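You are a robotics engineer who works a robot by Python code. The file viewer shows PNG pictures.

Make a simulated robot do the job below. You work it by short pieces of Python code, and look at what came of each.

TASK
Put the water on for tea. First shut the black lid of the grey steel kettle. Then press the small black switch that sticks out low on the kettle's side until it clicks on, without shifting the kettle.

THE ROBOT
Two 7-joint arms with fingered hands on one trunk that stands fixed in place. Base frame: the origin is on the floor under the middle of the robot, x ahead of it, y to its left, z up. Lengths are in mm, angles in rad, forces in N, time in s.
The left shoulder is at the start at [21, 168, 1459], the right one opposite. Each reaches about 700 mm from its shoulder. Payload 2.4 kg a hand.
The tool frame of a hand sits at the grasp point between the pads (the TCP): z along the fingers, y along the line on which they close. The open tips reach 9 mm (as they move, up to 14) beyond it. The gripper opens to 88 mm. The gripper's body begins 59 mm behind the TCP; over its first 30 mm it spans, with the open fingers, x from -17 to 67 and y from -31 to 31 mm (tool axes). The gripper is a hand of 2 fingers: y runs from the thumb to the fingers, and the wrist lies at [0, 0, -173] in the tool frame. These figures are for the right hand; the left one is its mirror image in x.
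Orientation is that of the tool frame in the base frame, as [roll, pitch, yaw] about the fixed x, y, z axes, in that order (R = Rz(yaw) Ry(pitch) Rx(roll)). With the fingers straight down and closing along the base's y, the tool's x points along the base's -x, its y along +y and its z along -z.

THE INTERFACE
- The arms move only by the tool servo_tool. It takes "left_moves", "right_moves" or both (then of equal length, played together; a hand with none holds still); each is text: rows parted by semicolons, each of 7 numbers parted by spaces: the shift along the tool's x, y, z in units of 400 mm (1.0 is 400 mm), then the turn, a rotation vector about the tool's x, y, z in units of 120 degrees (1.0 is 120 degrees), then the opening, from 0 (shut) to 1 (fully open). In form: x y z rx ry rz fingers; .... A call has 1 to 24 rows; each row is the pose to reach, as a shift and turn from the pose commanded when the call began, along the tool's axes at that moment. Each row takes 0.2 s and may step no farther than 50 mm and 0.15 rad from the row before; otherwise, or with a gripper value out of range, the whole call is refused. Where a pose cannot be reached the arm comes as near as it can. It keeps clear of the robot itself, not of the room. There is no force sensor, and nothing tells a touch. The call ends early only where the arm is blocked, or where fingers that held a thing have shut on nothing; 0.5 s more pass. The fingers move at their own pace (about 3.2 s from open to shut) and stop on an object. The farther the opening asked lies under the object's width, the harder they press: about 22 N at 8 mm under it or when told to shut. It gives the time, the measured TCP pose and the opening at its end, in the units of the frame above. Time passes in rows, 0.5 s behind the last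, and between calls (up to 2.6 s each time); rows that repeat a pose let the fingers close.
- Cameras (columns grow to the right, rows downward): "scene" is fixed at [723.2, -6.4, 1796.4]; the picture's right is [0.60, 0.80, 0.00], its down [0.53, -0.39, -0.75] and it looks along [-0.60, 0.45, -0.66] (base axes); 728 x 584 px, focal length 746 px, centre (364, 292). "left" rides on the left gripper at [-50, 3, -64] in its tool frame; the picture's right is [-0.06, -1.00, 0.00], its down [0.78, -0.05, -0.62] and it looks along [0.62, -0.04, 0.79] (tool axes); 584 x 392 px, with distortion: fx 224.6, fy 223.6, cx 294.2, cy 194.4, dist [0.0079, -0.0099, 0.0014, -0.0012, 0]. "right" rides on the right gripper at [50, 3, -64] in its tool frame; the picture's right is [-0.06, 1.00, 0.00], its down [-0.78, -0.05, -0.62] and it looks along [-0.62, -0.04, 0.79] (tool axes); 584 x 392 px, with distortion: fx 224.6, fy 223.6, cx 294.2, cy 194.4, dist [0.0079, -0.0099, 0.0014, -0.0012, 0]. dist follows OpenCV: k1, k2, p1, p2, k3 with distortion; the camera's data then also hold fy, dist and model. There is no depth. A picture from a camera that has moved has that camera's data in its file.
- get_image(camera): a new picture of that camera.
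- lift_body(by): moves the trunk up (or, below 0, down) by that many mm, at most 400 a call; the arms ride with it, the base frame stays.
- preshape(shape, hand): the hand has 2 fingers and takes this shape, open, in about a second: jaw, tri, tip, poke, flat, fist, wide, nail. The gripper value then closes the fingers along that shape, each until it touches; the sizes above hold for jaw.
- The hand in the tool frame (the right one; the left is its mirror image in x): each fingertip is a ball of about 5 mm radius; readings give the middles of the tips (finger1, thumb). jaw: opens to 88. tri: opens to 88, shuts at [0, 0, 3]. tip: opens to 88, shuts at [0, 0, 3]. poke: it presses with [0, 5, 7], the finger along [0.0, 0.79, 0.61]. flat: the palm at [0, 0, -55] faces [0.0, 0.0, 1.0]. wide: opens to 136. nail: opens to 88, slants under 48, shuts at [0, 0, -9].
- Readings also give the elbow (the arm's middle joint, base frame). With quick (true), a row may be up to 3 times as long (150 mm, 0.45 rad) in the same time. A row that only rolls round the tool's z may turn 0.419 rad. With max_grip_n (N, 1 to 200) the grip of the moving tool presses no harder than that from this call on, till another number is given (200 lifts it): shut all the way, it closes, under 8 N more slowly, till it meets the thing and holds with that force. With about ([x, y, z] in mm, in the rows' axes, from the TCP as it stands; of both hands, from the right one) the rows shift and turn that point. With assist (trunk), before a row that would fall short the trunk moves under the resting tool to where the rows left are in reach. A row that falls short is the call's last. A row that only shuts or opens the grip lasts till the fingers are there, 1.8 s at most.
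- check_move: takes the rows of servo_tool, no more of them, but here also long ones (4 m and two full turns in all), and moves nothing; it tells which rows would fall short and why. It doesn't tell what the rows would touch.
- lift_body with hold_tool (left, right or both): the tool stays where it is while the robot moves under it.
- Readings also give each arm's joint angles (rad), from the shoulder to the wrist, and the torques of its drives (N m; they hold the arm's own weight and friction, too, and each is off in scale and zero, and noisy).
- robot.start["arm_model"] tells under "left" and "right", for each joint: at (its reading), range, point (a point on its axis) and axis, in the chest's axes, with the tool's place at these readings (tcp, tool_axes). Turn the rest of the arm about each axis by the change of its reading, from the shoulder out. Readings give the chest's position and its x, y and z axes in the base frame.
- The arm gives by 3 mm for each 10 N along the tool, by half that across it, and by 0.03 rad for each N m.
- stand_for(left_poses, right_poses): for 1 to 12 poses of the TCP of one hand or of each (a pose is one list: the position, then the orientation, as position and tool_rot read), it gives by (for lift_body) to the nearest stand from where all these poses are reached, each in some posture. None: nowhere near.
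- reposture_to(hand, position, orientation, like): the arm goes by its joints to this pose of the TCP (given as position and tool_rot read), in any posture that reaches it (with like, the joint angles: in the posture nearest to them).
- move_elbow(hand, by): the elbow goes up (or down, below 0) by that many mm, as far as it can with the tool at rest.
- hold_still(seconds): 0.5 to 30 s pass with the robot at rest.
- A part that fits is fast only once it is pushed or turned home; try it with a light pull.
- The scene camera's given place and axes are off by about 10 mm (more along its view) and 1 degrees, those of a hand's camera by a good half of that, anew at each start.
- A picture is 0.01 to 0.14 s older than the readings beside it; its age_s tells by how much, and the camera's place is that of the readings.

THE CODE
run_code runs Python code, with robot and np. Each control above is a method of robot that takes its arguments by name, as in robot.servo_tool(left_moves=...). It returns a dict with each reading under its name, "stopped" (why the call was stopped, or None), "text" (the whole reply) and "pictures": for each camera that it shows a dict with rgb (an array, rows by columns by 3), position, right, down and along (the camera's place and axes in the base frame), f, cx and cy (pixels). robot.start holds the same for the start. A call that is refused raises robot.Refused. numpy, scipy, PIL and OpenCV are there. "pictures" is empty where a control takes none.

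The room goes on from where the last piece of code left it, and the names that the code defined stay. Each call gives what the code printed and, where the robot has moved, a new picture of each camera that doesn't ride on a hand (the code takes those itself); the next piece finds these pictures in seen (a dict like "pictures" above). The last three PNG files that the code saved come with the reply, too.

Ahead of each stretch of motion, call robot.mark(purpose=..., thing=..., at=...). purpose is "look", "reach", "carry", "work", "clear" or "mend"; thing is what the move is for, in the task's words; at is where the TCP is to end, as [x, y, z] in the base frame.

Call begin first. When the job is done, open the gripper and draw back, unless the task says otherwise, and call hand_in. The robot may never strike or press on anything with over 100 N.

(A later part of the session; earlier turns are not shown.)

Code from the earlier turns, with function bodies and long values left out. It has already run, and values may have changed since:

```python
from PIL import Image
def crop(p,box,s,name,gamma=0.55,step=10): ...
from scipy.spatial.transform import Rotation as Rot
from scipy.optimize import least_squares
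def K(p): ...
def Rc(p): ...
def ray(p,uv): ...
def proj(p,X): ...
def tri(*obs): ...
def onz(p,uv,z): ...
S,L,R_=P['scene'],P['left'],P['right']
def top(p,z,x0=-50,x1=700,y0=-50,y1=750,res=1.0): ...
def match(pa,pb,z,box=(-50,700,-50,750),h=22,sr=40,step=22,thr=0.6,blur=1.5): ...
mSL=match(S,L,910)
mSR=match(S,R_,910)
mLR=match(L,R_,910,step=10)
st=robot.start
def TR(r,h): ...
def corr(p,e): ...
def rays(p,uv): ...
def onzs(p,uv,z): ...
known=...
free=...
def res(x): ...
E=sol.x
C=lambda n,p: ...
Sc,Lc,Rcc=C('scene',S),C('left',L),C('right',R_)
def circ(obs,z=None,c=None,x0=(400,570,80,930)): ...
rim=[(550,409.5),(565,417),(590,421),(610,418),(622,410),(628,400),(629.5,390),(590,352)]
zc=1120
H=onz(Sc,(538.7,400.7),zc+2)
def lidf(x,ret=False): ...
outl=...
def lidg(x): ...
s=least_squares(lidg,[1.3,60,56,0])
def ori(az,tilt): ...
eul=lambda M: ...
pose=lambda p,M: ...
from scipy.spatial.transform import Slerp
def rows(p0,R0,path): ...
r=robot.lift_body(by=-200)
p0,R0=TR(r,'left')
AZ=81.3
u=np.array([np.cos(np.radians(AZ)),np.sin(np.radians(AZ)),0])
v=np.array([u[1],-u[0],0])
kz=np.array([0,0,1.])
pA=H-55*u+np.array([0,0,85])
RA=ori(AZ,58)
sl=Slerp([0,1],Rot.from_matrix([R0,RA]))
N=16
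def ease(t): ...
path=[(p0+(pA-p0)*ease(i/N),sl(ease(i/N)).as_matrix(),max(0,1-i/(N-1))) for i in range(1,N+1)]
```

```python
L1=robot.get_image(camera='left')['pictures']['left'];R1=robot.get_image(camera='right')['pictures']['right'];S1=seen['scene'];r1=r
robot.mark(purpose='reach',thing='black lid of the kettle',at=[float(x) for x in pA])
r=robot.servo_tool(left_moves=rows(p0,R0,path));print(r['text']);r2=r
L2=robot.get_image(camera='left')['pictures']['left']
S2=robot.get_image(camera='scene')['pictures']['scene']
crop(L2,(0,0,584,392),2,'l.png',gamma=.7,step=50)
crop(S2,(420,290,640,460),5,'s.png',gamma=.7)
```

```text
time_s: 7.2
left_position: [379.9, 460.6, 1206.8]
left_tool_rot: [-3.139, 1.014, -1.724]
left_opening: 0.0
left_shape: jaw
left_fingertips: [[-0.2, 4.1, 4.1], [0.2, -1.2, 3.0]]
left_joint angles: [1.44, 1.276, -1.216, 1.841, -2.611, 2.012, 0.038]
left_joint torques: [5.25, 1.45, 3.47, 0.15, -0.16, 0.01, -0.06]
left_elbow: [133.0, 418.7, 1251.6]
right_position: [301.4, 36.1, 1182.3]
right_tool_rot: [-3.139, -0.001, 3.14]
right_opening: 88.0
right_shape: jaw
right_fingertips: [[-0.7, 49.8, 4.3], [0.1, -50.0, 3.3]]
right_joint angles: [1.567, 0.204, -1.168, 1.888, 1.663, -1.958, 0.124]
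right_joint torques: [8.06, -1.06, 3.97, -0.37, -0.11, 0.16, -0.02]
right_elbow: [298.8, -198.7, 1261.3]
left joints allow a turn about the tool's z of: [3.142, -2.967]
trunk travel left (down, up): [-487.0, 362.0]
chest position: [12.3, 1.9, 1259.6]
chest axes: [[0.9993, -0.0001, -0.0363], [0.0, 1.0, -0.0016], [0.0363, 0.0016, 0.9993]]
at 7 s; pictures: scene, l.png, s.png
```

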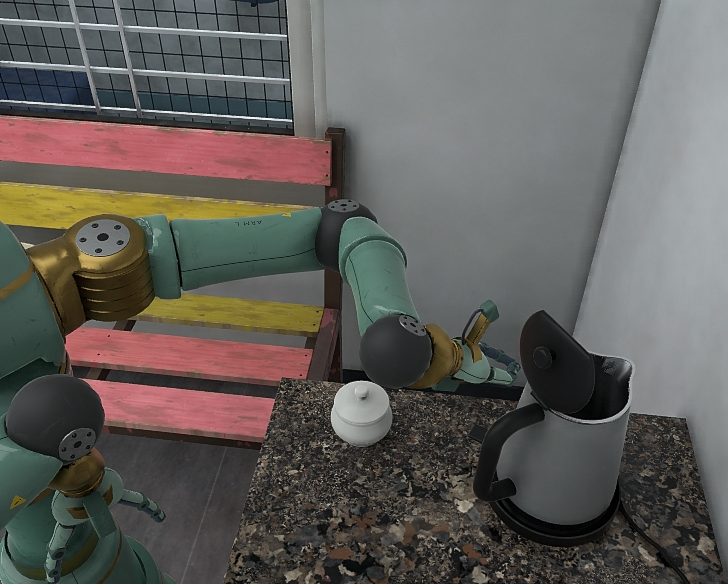

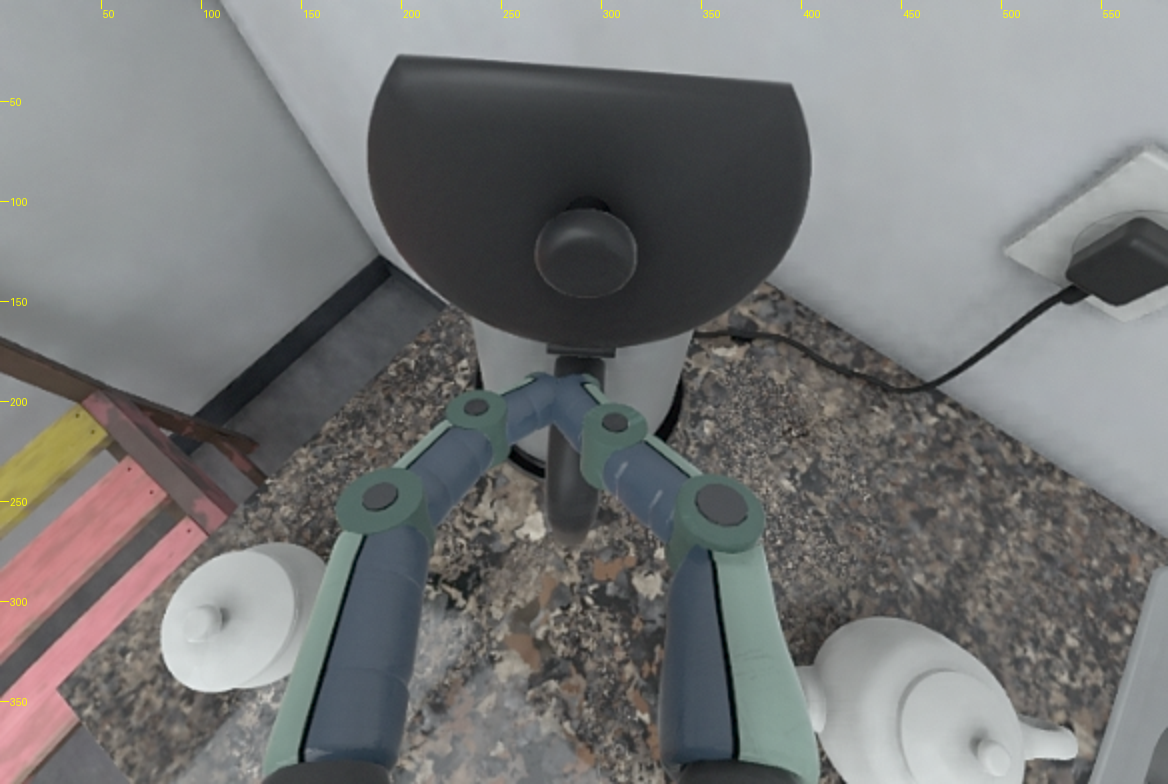

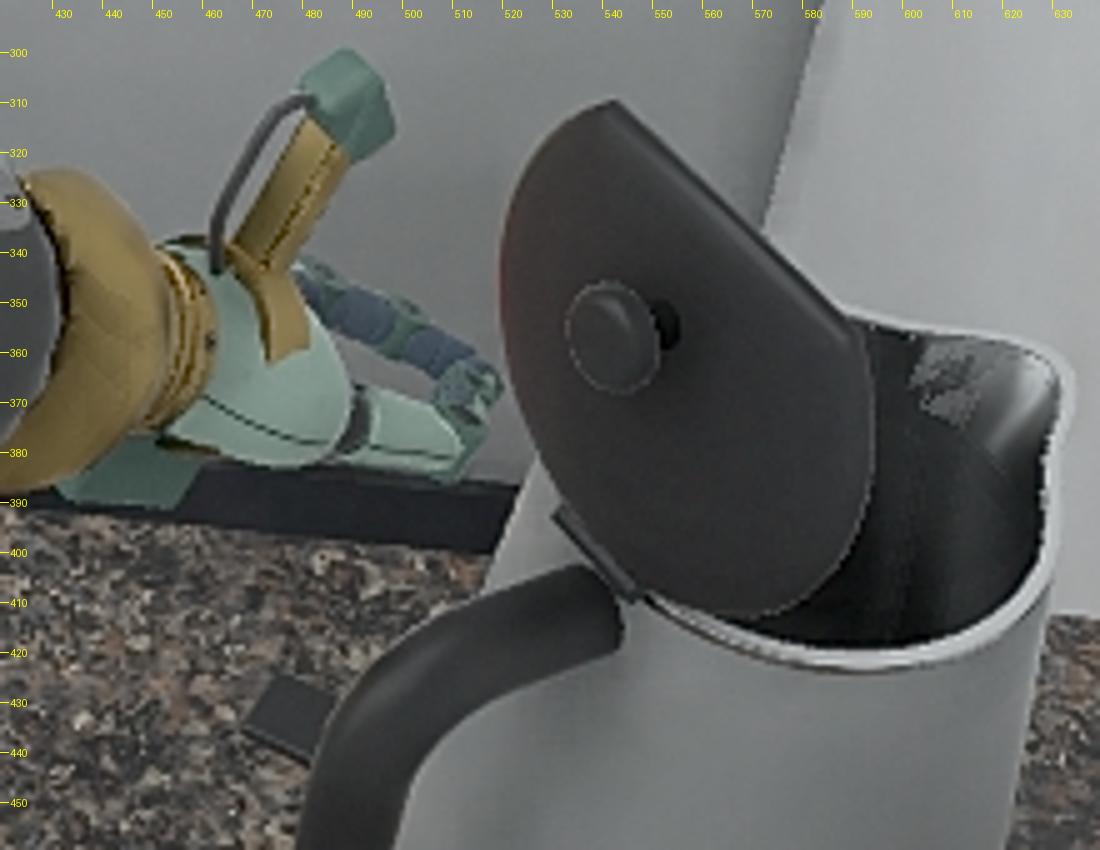

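```python
m1=match(Sc,C('left',L1),908.5,sr=15);m2=match(Sc,C('left',L2),908.5,sr=15);m3=match(Rcc,C('left',L2),908.5,sr=15)
pairs=[('scene',S,'left',L,mSL[::3]),('scene',S,'right',R_,mSR[::2]),('left',L,'right',R_,mLR[::10]),('scene',S,'left',L1,m1[::3]),('scene',S,'left',L2,m2),('right',R_,'left',L2,m3[::2])]
p2,R2=TR(r2,'left')
known+= [('scene',S,p2+R2@np.array([0,1.4,3.5]),(514.5,366),2),('left',L2,p2+R2@np.array([0,1.4,3.5]),(278,196),3)]
free+=[[('scene',S,(542,310)),('left',L2,(198.7,26.5))],[('scene',S,(589.5,354)),('left',L2,(395,41.5))],[('scene',S,(542,357)),('left',L2,(292.5,125.3))],[('scene',S,(530.5,392)),('left',L2,(273.5,174))],[('scene',S,(547,409.5)),('left',L2,(306.8,176))]]
sol=least_squares(res,E,x_scale=[1,1,1,.002,.002,.002]*3+[1],loss='soft_l1');E=sol.x
print(E,np.sqrt(np.mean(sol.fun**2)));print(sol.fun[18:36])
F=[tri(*[(C(n,p),uv) for n,p,uv in f]) for f in free]
for f in F:print(f)
Sc,Lc,Rcc=C('scene',S),C('left',L),C('right',R_)
H=(F[6][0]+F[7][0])/2;d=F[4][0]-F[3][0];print('az',np.degrees(np.arctan2(d[0],-d[1])))
for X in [F[5][0],(F[3][0]+F[4][0])/2,p2]:
    q=X-H;print(q@u,q@v,q[2],np.hypot(q@u,q[2]),np.degrees(np.arctan2(q[2],q@u)))
s=least_squares(lidg,[1.3,60,56,0]);print(s.x,np.degrees(s.x[0]))
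print(circ([(Sc,rim)],z=H[2]-2,x0=(400,570,60,1130)))
crop(L2,(230,85,350,230),7,'l.png',gamma=.6)
```

```text
160 126 [-1.359  0.223]
75 70 [ 2.674 -3.848]
129 116 [ 2.119 -4.044]
[  0.488   0.06   14.168   0.005   0.018   0.009   6.225  -3.866  -7.49
  -0.     -0.014   0.009   5.648  -1.451  -3.054   0.001  -0.011  -0.004
 912.37 ] 0.29539914236649273
[-0.162 -0.427 -0.213 -0.592 -0.517 -0.812  0.222  1.317 -1.116  0.949
 -0.321 -0.073 -0.302 -0.109 -1.088 -1.096 -0.942  0.249]
(array([289.336, 517.783, 949.388]), array([1.185, 0.908, 0.924]))
(array([280.978, 542.362, 947.055]), array([0.228, 1.092, 0.979]))
(array([167.82 , 422.474, 998.745]), array([1.584, 1.584]))
(array([ 356.581,  529.026, 1230.194]), array([0.025, 0.025]))
(array([ 433.155,  515.918, 1230.607]), array([0.864, 0.864]))
(array([ 390.545,  498.333, 1203.568]), array([0.464, 0.464]))
(array([ 378.951,  509.679, 1127.891]), array([0.469, 0.469]))
(array([ 406.281,  507.562, 1123.628]), array([0.251, 0.251]))
az 80.28648010025633
-10.48229727324811 -0.49100532932762414 77.80849209189023 78.51140043164743 97.67264610804037
14.032998025710107 0.13105629000853822 104.64066226505952 105.57742766737516 82.36183292884569
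-49.39136161629227 -5.3061685347504115 81.04048488842523 94.90556776745201 121.36085695366745
[ 1.422 60.9   58.277 -0.925] 81.46141762498225
(array([ 402.113,  568.217,   57.65 , 1130.   ]), array([ 0.441,  0.162, -0.794,  0.021, -0.11 , -0.048,  0.668, -0.34 ]))
at 7 s; pictures: l.png
```

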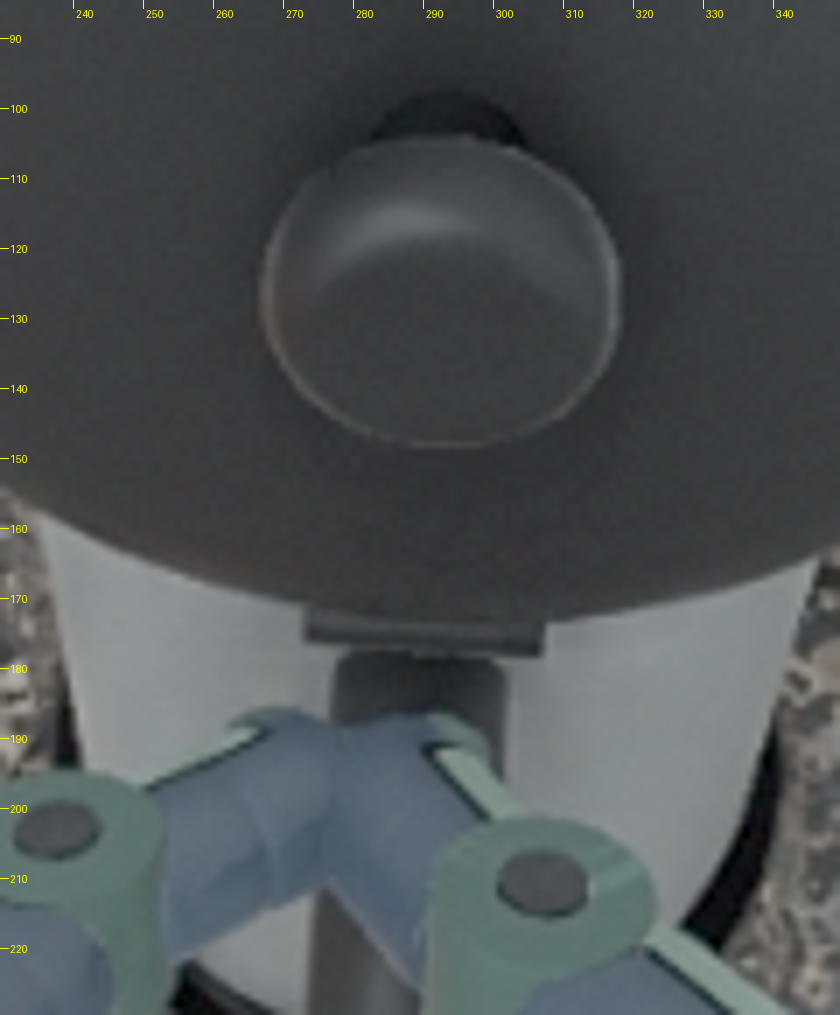

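```python
tipc=np.array([0,1.,3.5])
def lidpose(a,tilt,l=75.5,h=32.):
    a=np.radians(a);e=u*np.cos(a)+kz*np.sin(a);n=-u*np.sin(a)+kz*np.cos(a);M=ori(AZ,tilt)
    return H+e*l+n*h-M@tipc,M,0
angs=[94,88,82,75,67,59,51,43,35,27,20,14,9,5,2,0,-1.5]
path=[lidpose(a,np.interp(a,[5,94],[35,57])) for a in angs]
print(np.array([p for p,_,_ in path]))
ck=robot.check_move(left_moves=rows(pA,RA,path))['text'];print(ck)
if ck.startswith('every row'):
    robot.mark(purpose='work',thing='black lid of the kettle',at=[float(x) for x in path[-1][0]])
    r=robot.servo_tool(left_moves=rows(pA,RA,path));print(r['text']);r3=r
    pc,Rcmd=path[-1][:2]
    L3=robot.get_image(camera='left')['pictures']['left']
    S3=robot.get_image(camera='scene')['pictures']['scene']
    crop(L3,(0,0,584,392),2,'l.png',gamma=.7,step=50)
    crop(S3,(480,290,660,460),6,'s.png',gamma=.7)
```

```text
[[ 387.535  468.807 1200.75 ]
 [ 388.729  476.609 1204.312]
 [ 389.972  484.732 1207.034]
 [ 391.466  494.494 1209.109]
 [ 393.204  505.85  1209.996]
 [ 394.942  517.208 1209.283]
 [ 396.647  528.349 1206.987]
 [ 398.285  539.058 1203.155]
 [ 399.826  549.127 1197.861]
 [ 401.239  558.362 1191.212]
 [ 402.349  565.617 1184.383]
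 [ 403.194  571.138 1177.861]
 [ 403.816  575.2   1172.008]
 [ 404.256  578.075 1167.085]
 [ 404.545  579.967 1163.242]
 [ 404.721  581.116 1160.627]
 [ 404.844  581.919 1158.639]]
every row is in reach
left fingertips at the last pose, as now bent (base frame): [[400.0, 584.0, 1156.0], [404.0, 583.0, 1157.0]]
time_s: 11.1
left_position: [406.4, 583.3, 1159.7]
left_tool_rot: [-3.137, 0.617, -1.718]
left_opening: 4.2
left_shape: jaw
left_fingertips: [[0.1, -1.0, 1.0], [-0.9, -5.0, 0.4]]
left_joint angles: [1.445, 1.196, -1.121, 1.044, -2.353, 1.564, -0.405]
left_joint torques: [4.27, 1.37, 1.76, 0.63, 0.39, 0.05, 0.0]
left_elbow: [153.4, 408.3, 1251.1]
right_position: [300.7, 34.8, 1181.2]
right_tool_rot: [-3.139, -0.001, 3.14]
right_opening: 88.0
right_shape: jaw
right_fingertips: [[-0.7, 49.8, 4.3], [0.1, -50.0, 3.3]]
right_joint angles: [1.567, 0.204, -1.169, 1.885, 1.662, -1.958, 0.12]
right_joint torques: [8.33, -1.13, 3.92, 0.04, -0.05, 0.13, 0.05]
right_elbow: [298.5, -198.1, 1259.2]
left joints allow a turn about the tool's z of: [2.618, -3.665]
trunk travel left (down, up): [-487.0, 362.0]
chest position: [11.9, 1.6, 1259.6]
chest axes: [[0.9994, 0.0, -0.036], [0.0, 1.0, -0.0013], [0.036, 0.0013, 0.9994]]
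at 11 s; pictures: scene, l.png, s.png
```

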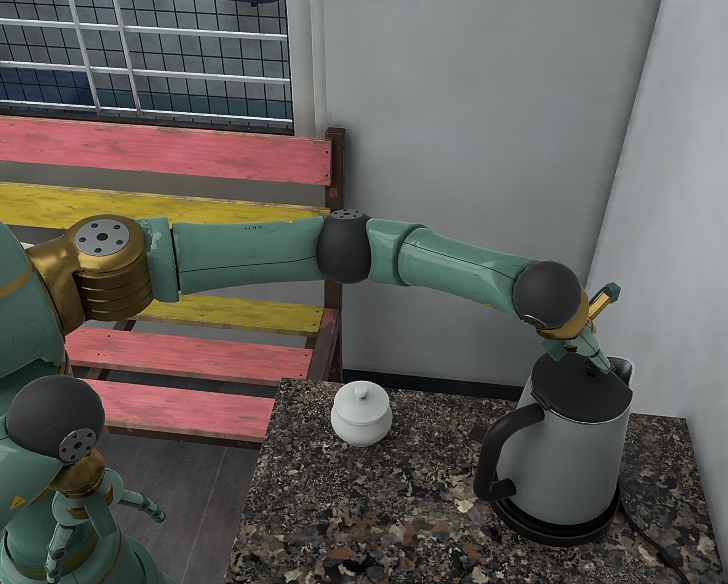

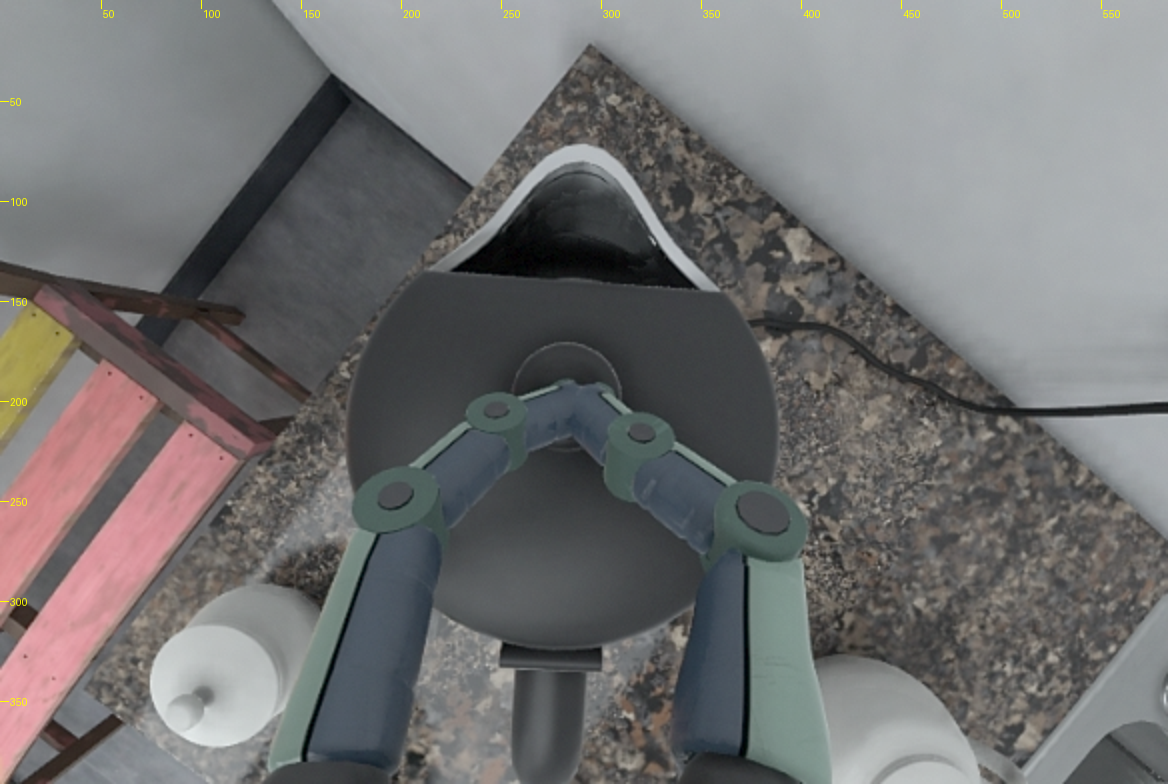

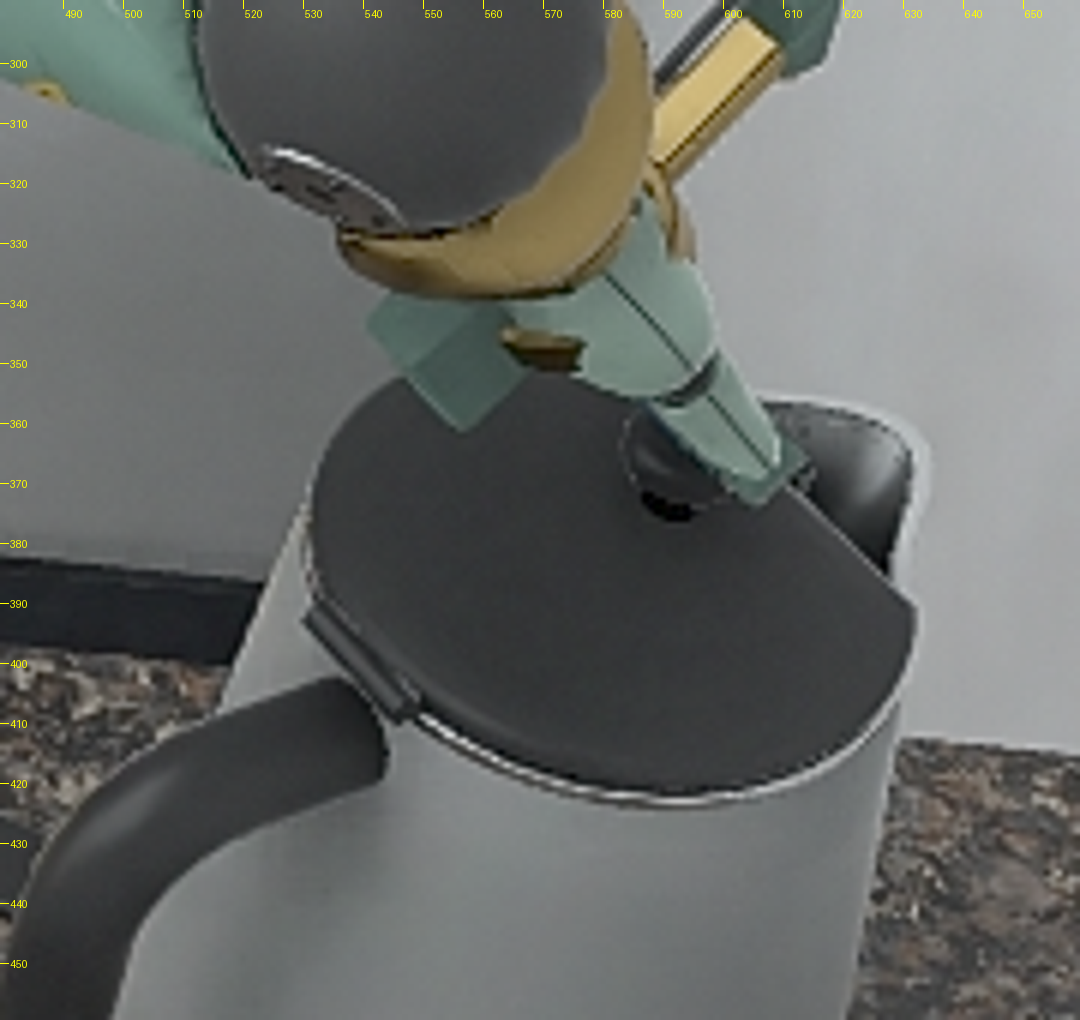

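```python
L3c=C('left',L3)
c=tri((Sc,(632,391.5)),(L3c,(360,145.5)));print(c,(c[0]-H)@u,(c[0]-H)@v,c[0][2]-H[2])
print('spout',tri((Sc,(632.5,361.5)),(L3c,(291,72.5))))
print('hinge',tri((Sc,(530.5,392)),(L3c,(250,326.5))),tri((Sc,(547,409.5)),(L3c,(300,329))),H)
for a in [-2,0,2,4,6]:
    a_=np.radians(a+.9);W=[H+105.6*(u*np.cos(a_)+kz*np.sin(a_))+s*38.8*v for s in(-1,1)]
    q=proj(L3c,W);print(a,q.ravel(),np.linalg.norm(q[0]-q[1]),proj(Sc,W)[1])
am=st['arm_model']['left']
def fk(r):
    q=np.array(r['left_joint angles']);pts=np.array(am['point']+[am['tcp']],float);ax=np.array(am['axis'],float)
    for i in range(7):
        M=Rot.from_rotvec(ax[i]/np.linalg.norm(ax[i])*(q[i]-am['at'][i])).as_matrix()
        pts[i+1:]=(pts[i+1:]-pts[i])@M.T+pts[i];ax[i+1:]=ax[i+1:]@M.T
    A=np.array(r['chest axes']);return pts@A+r['chest position'],ax@A
def gcols(r):
    pts,ax=fk(r);return np.array([[np.cross(ax[j],(pts[k]-pts[j])/1000)[2] if j<k else 0 for k in (3,5,7)] for j in range(7)])
A=np.vstack([gcols(x) for x in (st,r1,r2)]);b=np.concatenate([x['left_joint torques'] for x in (st,r1,r2)])
w=np.linalg.lstsq(A,b,rcond=None)[0];print(w,(b-A@w).reshape(3,7))
def force(r):
    pts,ax=fk(r);J=np.cross(ax,(pts[7]-pts[:7])/1000);d=np.array(r['left_joint torques'])-gcols(r)@w
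    return -np.linalg.lstsq(J,d,rcond=None)[0]
print(force(r2),force(r3))
a=crop(S,(560,340,650,435),8,'a.png',gamma=.7);b=crop(S3,(560,340,650,435),8,'a.png',gamma=.7)
Image.fromarray(np.hstack([np.array(a),np.array(b)])).save('a.png')
```

```text
(array([ 449.872,  606.331, 1125.892]), array([0.623, 0.623])) 105.24649828453539 41.817193032509735 0.13276178143269135
spout (array([ 417.465,  651.442, 1120.612]), array([0.256, 0.256]))
hinge (array([ 377.865,  511.836, 1124.349]), array([0.779, 0.779])) (array([ 406.664,  507.162, 1124.506]), array([0.079, 0.079])) [ 392.616  508.62  1125.76 ]
-2 [211.158 139.609 352.592 146.161] 141.58620809915834 [630.475 390.859]
0 [208.754 138.253 354.546 145.031] 145.94957417095668 [631.236 388.765]
2 [206.191 137.064 356.607 144.078] 150.57940260057129 [631.918 386.699]
4 [203.46  136.061 358.785 143.321] 155.4946137031418 [632.521 384.666]
6 [200.545 135.264 361.085 142.78 ] 160.71571958919168 [633.044 382.667]
[19.541  9.279  1.35 ] [[ 0.204  0.002 -0.021  0.022  0.02   0.01  -0.02 ]
 [ 0.101 -0.001 -0.074  0.029 -0.     0.01  -0.02 ]
 [-0.259  0.362  0.103  0.071  0.019  0.004 -0.06 ]]
[ 0.828 -0.1    0.183] [0.71  0.411 4.72 ]
at 11 s; pictures: a.png
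```

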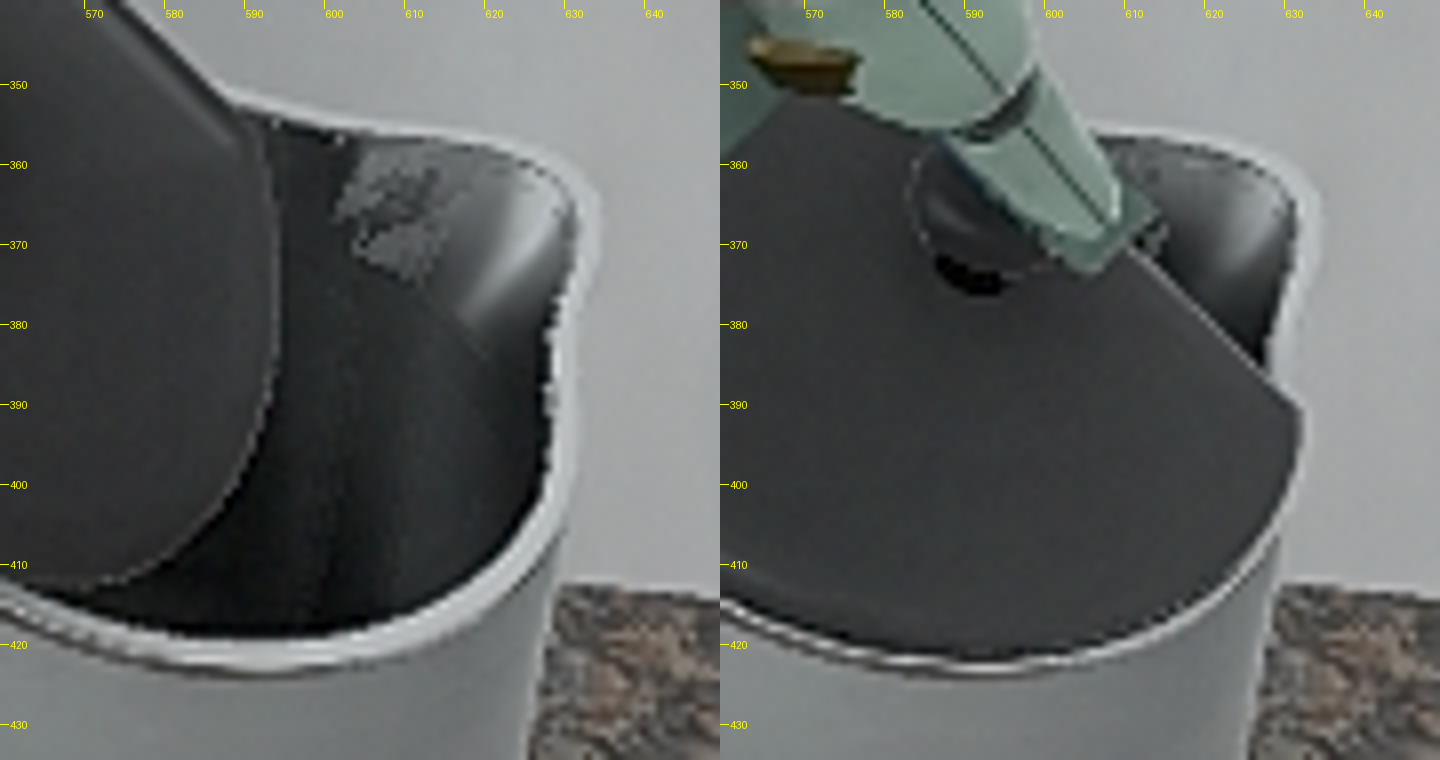

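```python
from scipy.interpolate import CubicSpline, PchipInterpolator
KC=np.array([402.5,570,0]);edge=(F[0][0]+F[1][0])/2
rad=np.r_[(edge-KC)[:2],0];print(np.linalg.norm(rad));rad/=np.linalg.norm(rad);print(edge,rad)
print('inner corners',onz(Lc,(163.5,20),948.5),onz(Lc,(176,14.5),948.5))
PS=edge-12*rad
hp=[(x,y*s,z) for x in(-9,9) for s in(-1,1) for y,z in[(8,8),(20,0),(33,-20),(33,-55)]]+[(x,y,z) for x in(-25,25) for y in(-36,0,36) for z in(-59,-90)]+[(x,y,z) for x in(-70,-40) for y in(-16,0,18) for z in(-55,-89)]+[(50,y,z) for y in(-15,15) for z in(-75,-120)]+[(50*np.cos(t),50*np.sin(t),z) for t in np.arange(0,6.28,.5) for z in(-130,-173,-210)]
hp=np.array(hp,float)
hc=np.array([H+a*u+kz*(z-H[2]) for a,z in[(0,1112),(-20,1114),(-40,1108),(-52,1090),(-56,1060),(-58,1030),(-58,1000),(-56,980),(-35,975)]])
def clear(p,M):
    W=p+hp@M.T;rr=np.linalg.norm((W-KC)[:,:2],axis=1)
    dk=np.maximum(rr-np.interp(W[:,2],[940,1125],[80,60]),W[:,2]-1135).min()
    dn=np.maximum(np.linalg.norm((W-H-75*u)[:,:2],axis=1)-13,W[:,2]-1153).min()
    dh=np.linalg.norm(W[:,None]-hc,axis=2).min()-13
    ds=np.maximum(np.linalg.norm(W[:,:2]-[168,422],axis=1)-50,W[:,2]-1005).min()
    return np.round([dk,dn,dh,ds])
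RB=ori(45,30);pB=PS+kz*32-RB@tipc
way=np.array([pc,pc+[-8,-6,24],[345,555,1180],[296,530,1135],[286,526,1060],pB]);tt=[0,2,4.5,7.5,10.5,15]
sp=PchipInterpolator(tt,way);sl=Slerp([0,1],Rot.from_matrix([Rcmd,RB]))
path=[(sp(i),sl(ease(np.clip((i-1)/12,0,1))).as_matrix(),0) for i in range(1,16)]
for p,M,_ in path:print(p,clear(p,M))
print(clear(pB-kz*42,RB))
print(robot.check_move(left_moves=rows(pc,Rcmd,path+[(pB-kz*45,RB,0)]))['text'])
```

```text
123.9498609052694
[285.157 530.072 948.222] [-0.947 -0.322  0.   ]
inner corners [307.846 549.213 948.5  ] [316.492 525.091 948.5  ]
[ 402.48  579.85 1175.09] [ 28.  10.  73. 196.]
[ 396.844  575.919 1182.639] [ 36.  18.  74. 189.]
[ 380.641  568.997 1182.171] [ 35.  17.  68. 189.]
[ 355.737  559.501 1180.89 ] [ 34.  27.  64. 171.]
[ 335.387  550.408 1177.301] [ 31.  44.  65. 161.]
[ 315.699  540.231 1163.811] [ 24.  67.  66. 147.]
[ 300.279  532.07  1144.71 ] [ 30.  76.  68. 128.]
[ 293.337  528.905 1124.36 ] [ 39.  76.  66. 109.]
[ 288.924  527.138 1098.17 ] [42. 80. 64. 99.]
[ 286.356  526.137 1071.384] [29. 82. 70. 87.]
[ 286.068  526.061 1049.862] [28. 82. 69. 83.]
[ 286.739  526.577 1030.508] [26. 81. 65. 64.]
[ 288.396  527.685 1012.701] [22. 79. 65. 48.]
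[291.369 529.464 996.823] [17. 75. 68. 33.]
[295.987 531.993 983.253] [10. 70. 66. 38.]
[ 5. 70. 65. 15.]
every row is in reach
left fingertips at the last pose, as now bent (base frame): [[296.0, 531.0, 938.0], [298.0, 528.0, 938.0]]
at 11 s; pictures: scene
```

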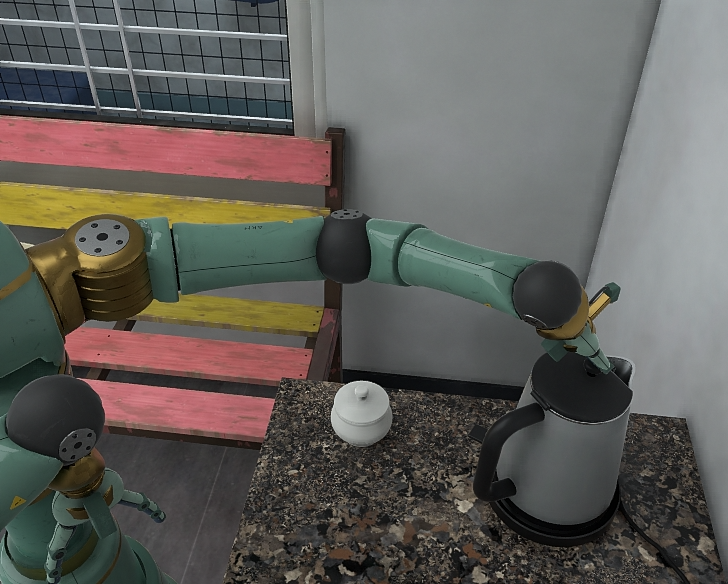

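```python
for az in [20,35,50,60,70,80]:
    for t in [25,30,35,40]:
        M=ori(az,t);print(az,t,clear(PS-10*kz-M@tipc,M))
```

```text
20 25 [ 2. 66. 73. 26.]
20 30 [10. 74. 75. 20.]
20 35 [17. 81. 77. 15.]
20 40 [22. 89. 78.  9.]
35 25 [-1. 64. 67. 24.]
35 30 [ 7. 72. 68. 15.]
35 35 [14. 79. 69.  8.]
35 40 [20. 87. 71.  2.]
50 25 [-1. 63. 63. 24.]
50 30 [ 5. 69. 64. 15.]
50 35 [12. 76. 64.  8.]
50 40 [19. 84. 65.  2.]
60 25 [ 1. 64. 57. 26.]
60 30 [ 7. 70. 60. 20.]
60 35 [12. 76. 63. 14.]
60 40 [16. 82. 63.  7.]
70 25 [ 6. 67. 47. 36.]
70 30 [ 9. 72. 48. 27.]
70 35 [13. 76. 51. 20.]
70 40 [14. 82. 56. 17.]
80 25 [ 7. 72. 39. 42.]
80 30 [ 9. 75. 38. 35.]
80 35 [10. 78. 38. 27.]
80 40 [12. 82. 41. 21.]
at 11 s; pictures: none, as the robot has not moved
```

```python
PS=edge-11*rad
RB=ori(72,35);pB=PS+kz*30-RB@tipc
way=np.array([pc,pc+[-8,-6,24],[345,555,1180],[296,532,1135],[290,528,1060],pB]);tt=[0,2,4.5,7.5,10.5,15]
sp=PchipInterpolator(tt,way);sl=Slerp([0,1],Rot.from_matrix([Rcmd,RB]))
path=[(sp(i),sl(ease(np.clip((i-1)/12,0,1))).as_matrix(),0) for i in range(1,16)]
cl=np.array([clear(p,M) for p,M,_ in path]);print(cl.min(0))
ck=robot.check_move(left_moves=rows(pc,Rcmd,path+[(pB-kz*45,RB,0)]))['text'];print(ck)
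if ck.startswith('every row') and cl.min()>8:
    robot.mark(purpose='reach',thing='small black switch',at=[float(x) for x in pB])
    r=robot.servo_tool(left_moves=rows(pc,Rcmd,path));print(r['text']);r4=r
    pc,Rcmd=path[-1][:2];print(pc,force(r))
    L4=robot.get_image(camera='left')['pictures']['left']
    S4=robot.get_image(camera='scene')['pictures']['scene']
    crop(L4,(0,0,584,392),2,'l.png',gamma=.7,step=50)
    crop(S4,(420,330,650,560),5,'s.png',gamma=.7)
    print(proj(C('left',L4),[F[0][0],F[1][0],PS]))
```

```text
[18. 10. 50. 38.]
every row is in reach
left fingertips at the last pose, as now bent (base frame): [[296.0, 531.0, 935.0], [299.0, 529.0, 936.0]]
time_s: 15.4
left_position: [296.0, 531.4, 981.3]
left_tool_rot: [3.138, 0.613, -1.884]
left_opening: 9.4
left_shape: jaw
left_fingertips: [[0.4, -1.3, 0.9], [0.3, -6.9, -1.5]]
left_joint angles: [0.991, 1.604, -1.478, 1.733, -2.347, 1.066, 0.192]
left_joint torques: [3.19, 4.32, 2.98, -0.15, -0.07, 0.04, -0.04]
left_elbow: [42.3, 435.9, 1250.1]
right_position: [300.5, 34.8, 1181.3]
right_tool_rot: [-3.139, -0.001, 3.14]
right_opening: 88.0
right_shape: jaw
right_fingertips: [[-0.7, 49.8, 4.3], [0.1, -50.0, 3.3]]
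right_joint angles: [1.567, 0.206, -1.168, 1.887, 1.662, -1.958, 0.12]
right_joint torques: [8.08, -1.49, 3.62, -0.23, -0.13, 0.12, 0.02]
right_elbow: [298.6, -196.9, 1258.3]
left joints allow a turn about the tool's z of: [3.142, -2.793]
trunk travel left (down, up): [-487.0, 362.0]
chest position: [11.7, 2.2, 1259.6]
chest axes: [[0.9994, -0.0001, -0.0358], [0.0, 1.0, -0.0019], [0.0358, 0.0018, 0.9994]]
[295.902 531.397 981.089] [-1.196 -0.495  0.919]
[[277.071 224.423]
 [250.484 185.074]
 [280.374 193.393]]
at 16 s; pictures: scene, l.png, s.png
```

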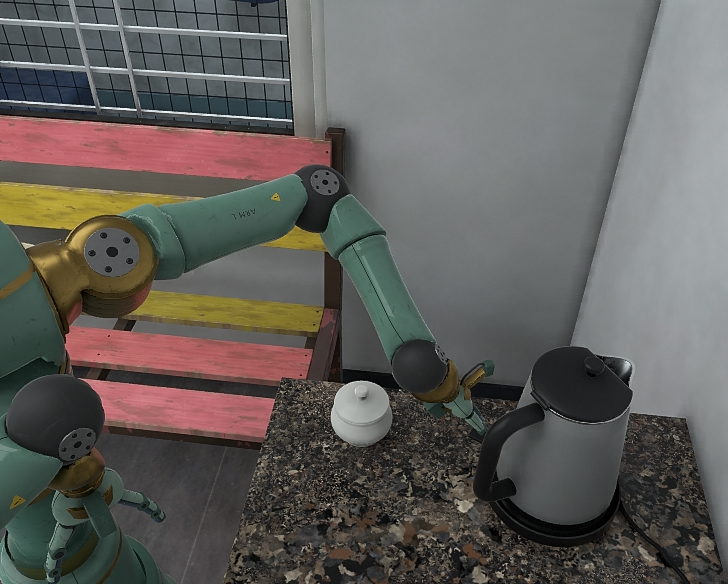

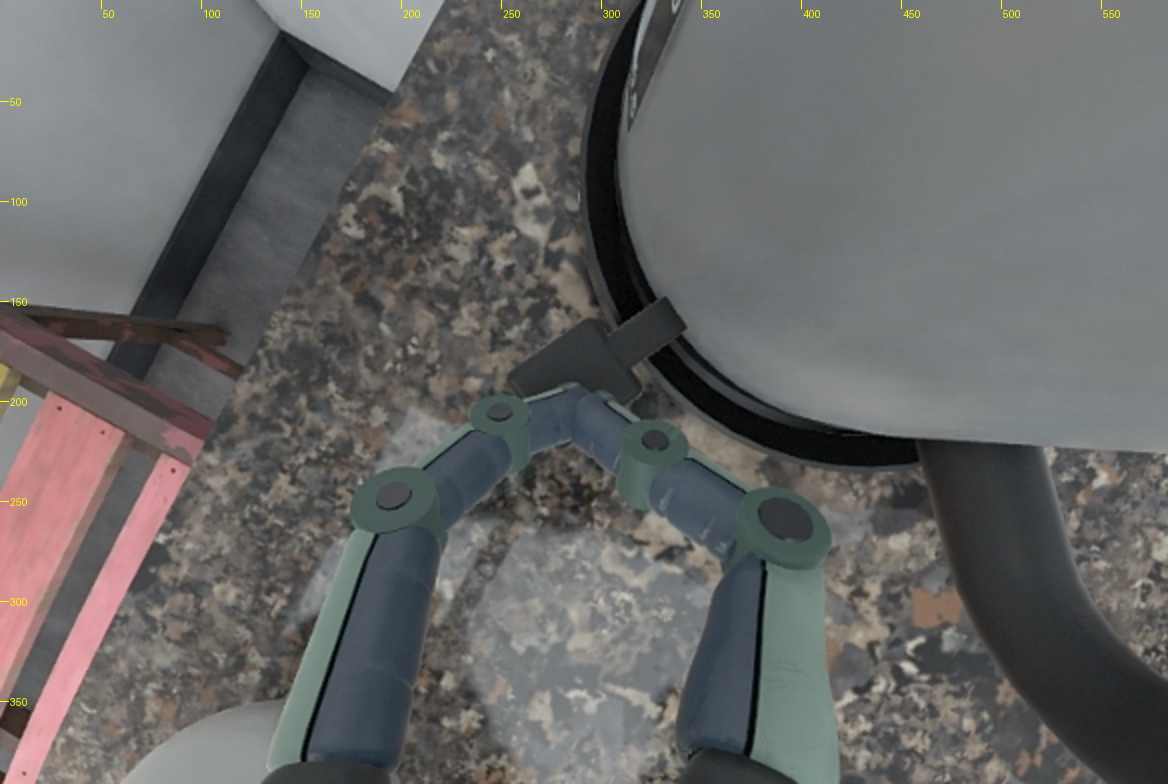

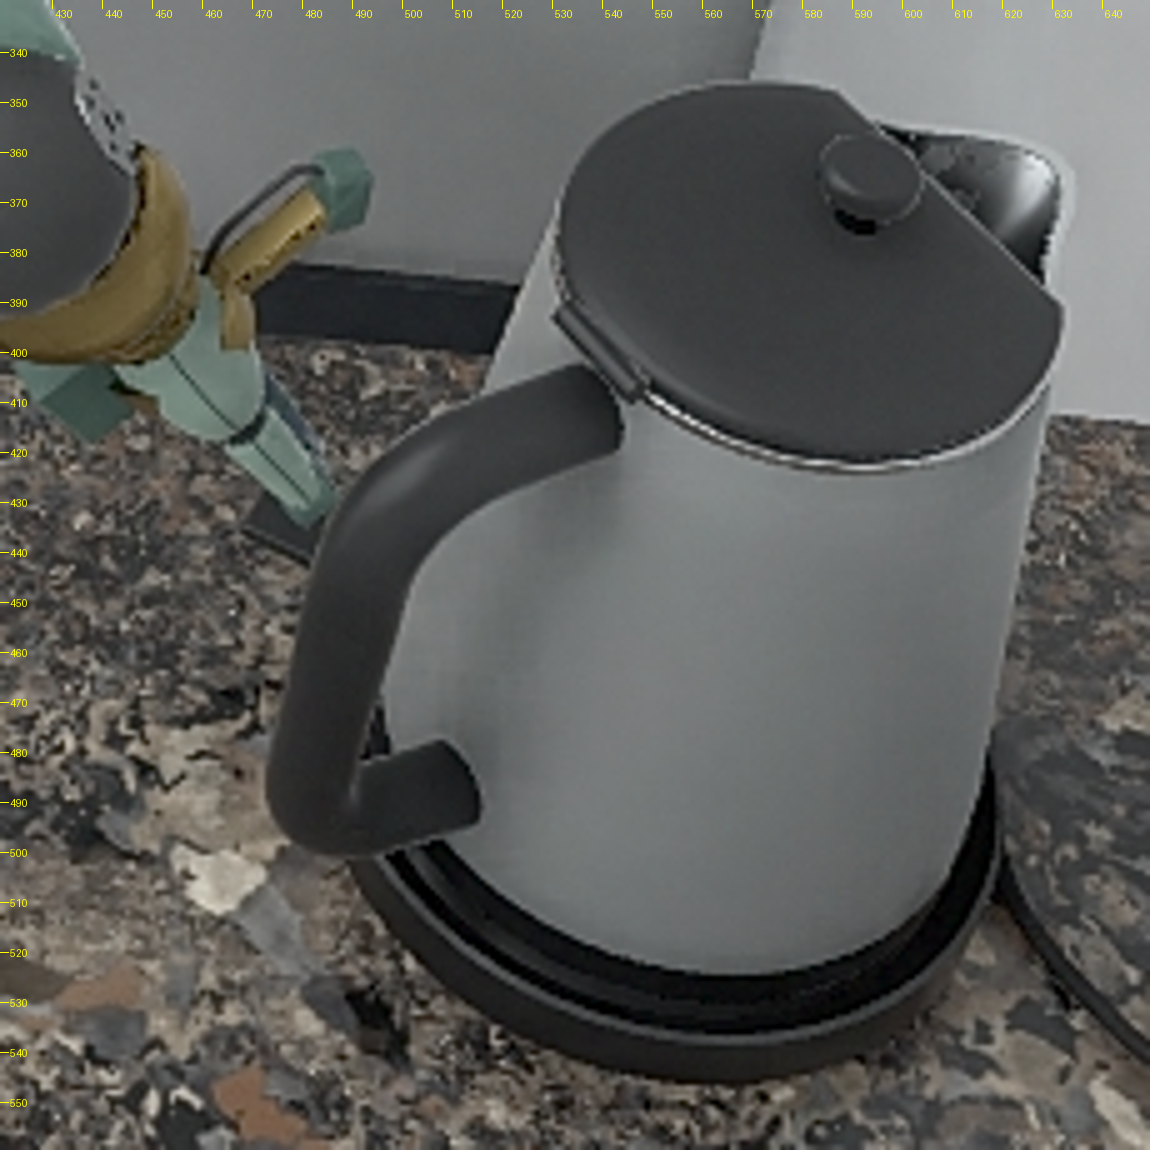

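```python
L4c=C('left',L4)
print(tri((L4c,(253.5,187)),(Sc,(476,424.3)),(Lc,(172,39)),(Rcc,(572.5,27.5))))
print(tri((L4c,(297,158.5)),(Lc,(163.5,20))),tri((L4c,(320,194)),(Lc,(176,14.5))))
print('root',tri((L4c,(337.5,155)),(Lc,(162.5,4)),(Rcc,(561,56.5))))
for z in(946,949,952):print(z,onzs(L4c,[(253.5,187),(297,158.5),(320,194),(337.5,155)],z))
m4=match(Sc,L4c,912.4,sr=15);m4=np.array(m4)
print(np.median([tri((Sc,a),(L4c,b))[0][2] for a,b in m4]))
p4,R4=TR(r4,'left');print([p4+R4@np.array(t) for t in r4['left_fingertips']])
crop(L4,(230,120,370,240),7,'l.png',gamma=.6)
```

```text
(array([281.512, 541.376, 948.223]), array([1.06 , 0.173, 1.657, 0.466]))
(array([308.595, 549.316, 948.692]), array([0.766, 0.766])) (array([316.663, 527.072, 943.854]), array([0.216, 0.216]))
root (array([330.21 , 545.01 , 948.838]), array([0.886, 0.796, 0.643]))
946 [[282.101 540.925 946.   ]
 [309.497 549.734 946.   ]
 [316.629 527.31  946.   ]
 [331.632 545.68  946.   ]]
949 [[282.589 540.862 949.   ]
 [309.326 549.459 949.   ]
 [316.286 527.574 949.   ]
 [330.929 545.503 949.   ]]
952 [[283.076 540.799 952.   ]
 [309.155 549.184 952.   ]
 [315.944 527.839 952.   ]
 [330.225 545.325 952.   ]]
33 31 [0.247 0.954]
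911.5929313799209
[array([297.293, 531.184, 980.33 ]), array([302.232, 528.232, 982.334])]
at 16 s; pictures: l.png
```

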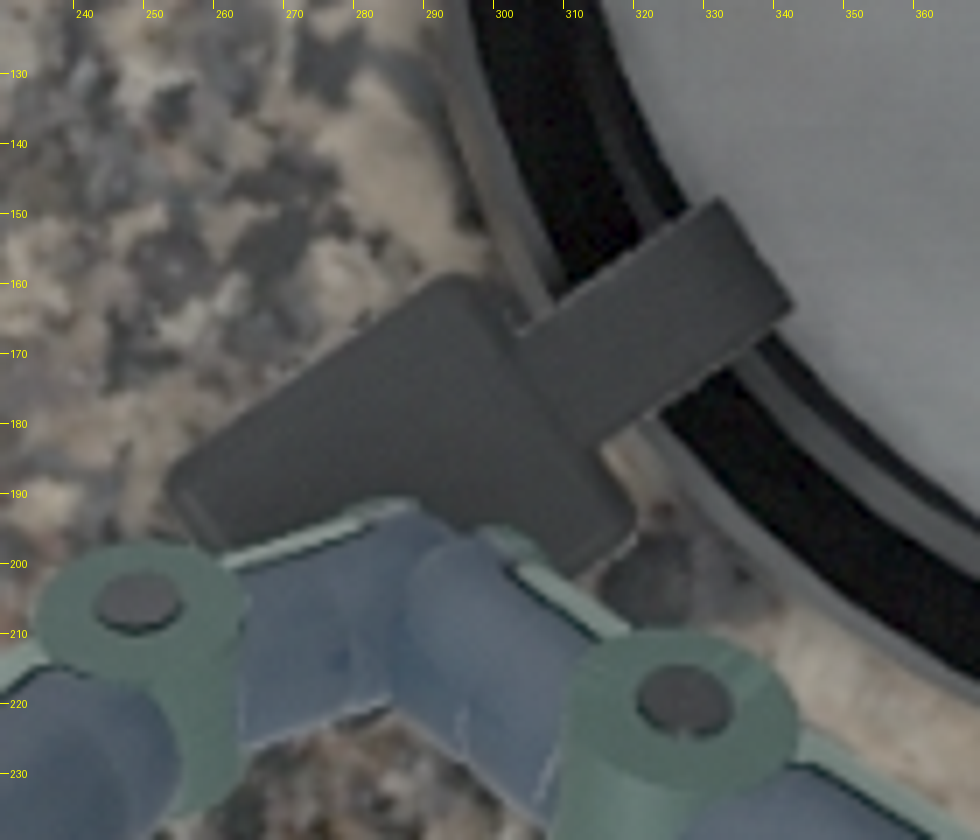

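```python
path=[(pc+np.array(d),Rcmd,0) for d in [(-.7,2,-8),(-1.3,3.5,-16),(-1.5,4,-22),(-1.5,4,-26),(-1.5,4,-29),(-1.5,4,-32),(-1.5,4,-34)]]
robot.mark(purpose='work',thing='small black switch',at=[float(x) for x in path[-1][0]])
r=robot.servo_tool(left_moves=rows(pc,Rcmd,path));r5=r
pc,Rcmd=path[-1][:2]
def show(r):
    print(r['stopped'],pc,r['left_position'],r['left_tool_rot'],r['left_fingertips'],r['left_joint torques'],force(r))
    a=robot.get_image(camera='left')['pictures']['left'];b=robot.get_image(camera='scene')['pictures']['scene']
    crop(a,(0,0,584,392),2,'l.png',gamma=.7,step=50);crop(a,(220,120,390,260),6,'l2.png',gamma=.6);crop(b,(420,330,650,560),5,'s.png',gamma=.7);return a,b
L5,S5=show(r)
print(proj(C('left',L5),[(282.5,540.9,948.5),(309.3,549.5,948.5),(316.3,527.6,948.5),(331,545.5,949)]))
```

```text
None [294.402 535.397 947.089] [292.9, 535.1, 947.4] [3.138, 0.613, -1.884] [[0.5, 1.0, 0.8], [0.3, -6.9, -1.5]] [3.03, 5.24, 2.41, 0.15, 0.08, 0.13, -0.06] [ 1.263  1.024 -0.528]
[[246.487 196.839]
 [306.375 157.639]
 [337.826 206.23 ]
 [362.579 152.708]]
at 18 s; pictures: scene, l.png, l2.png, s.png
```

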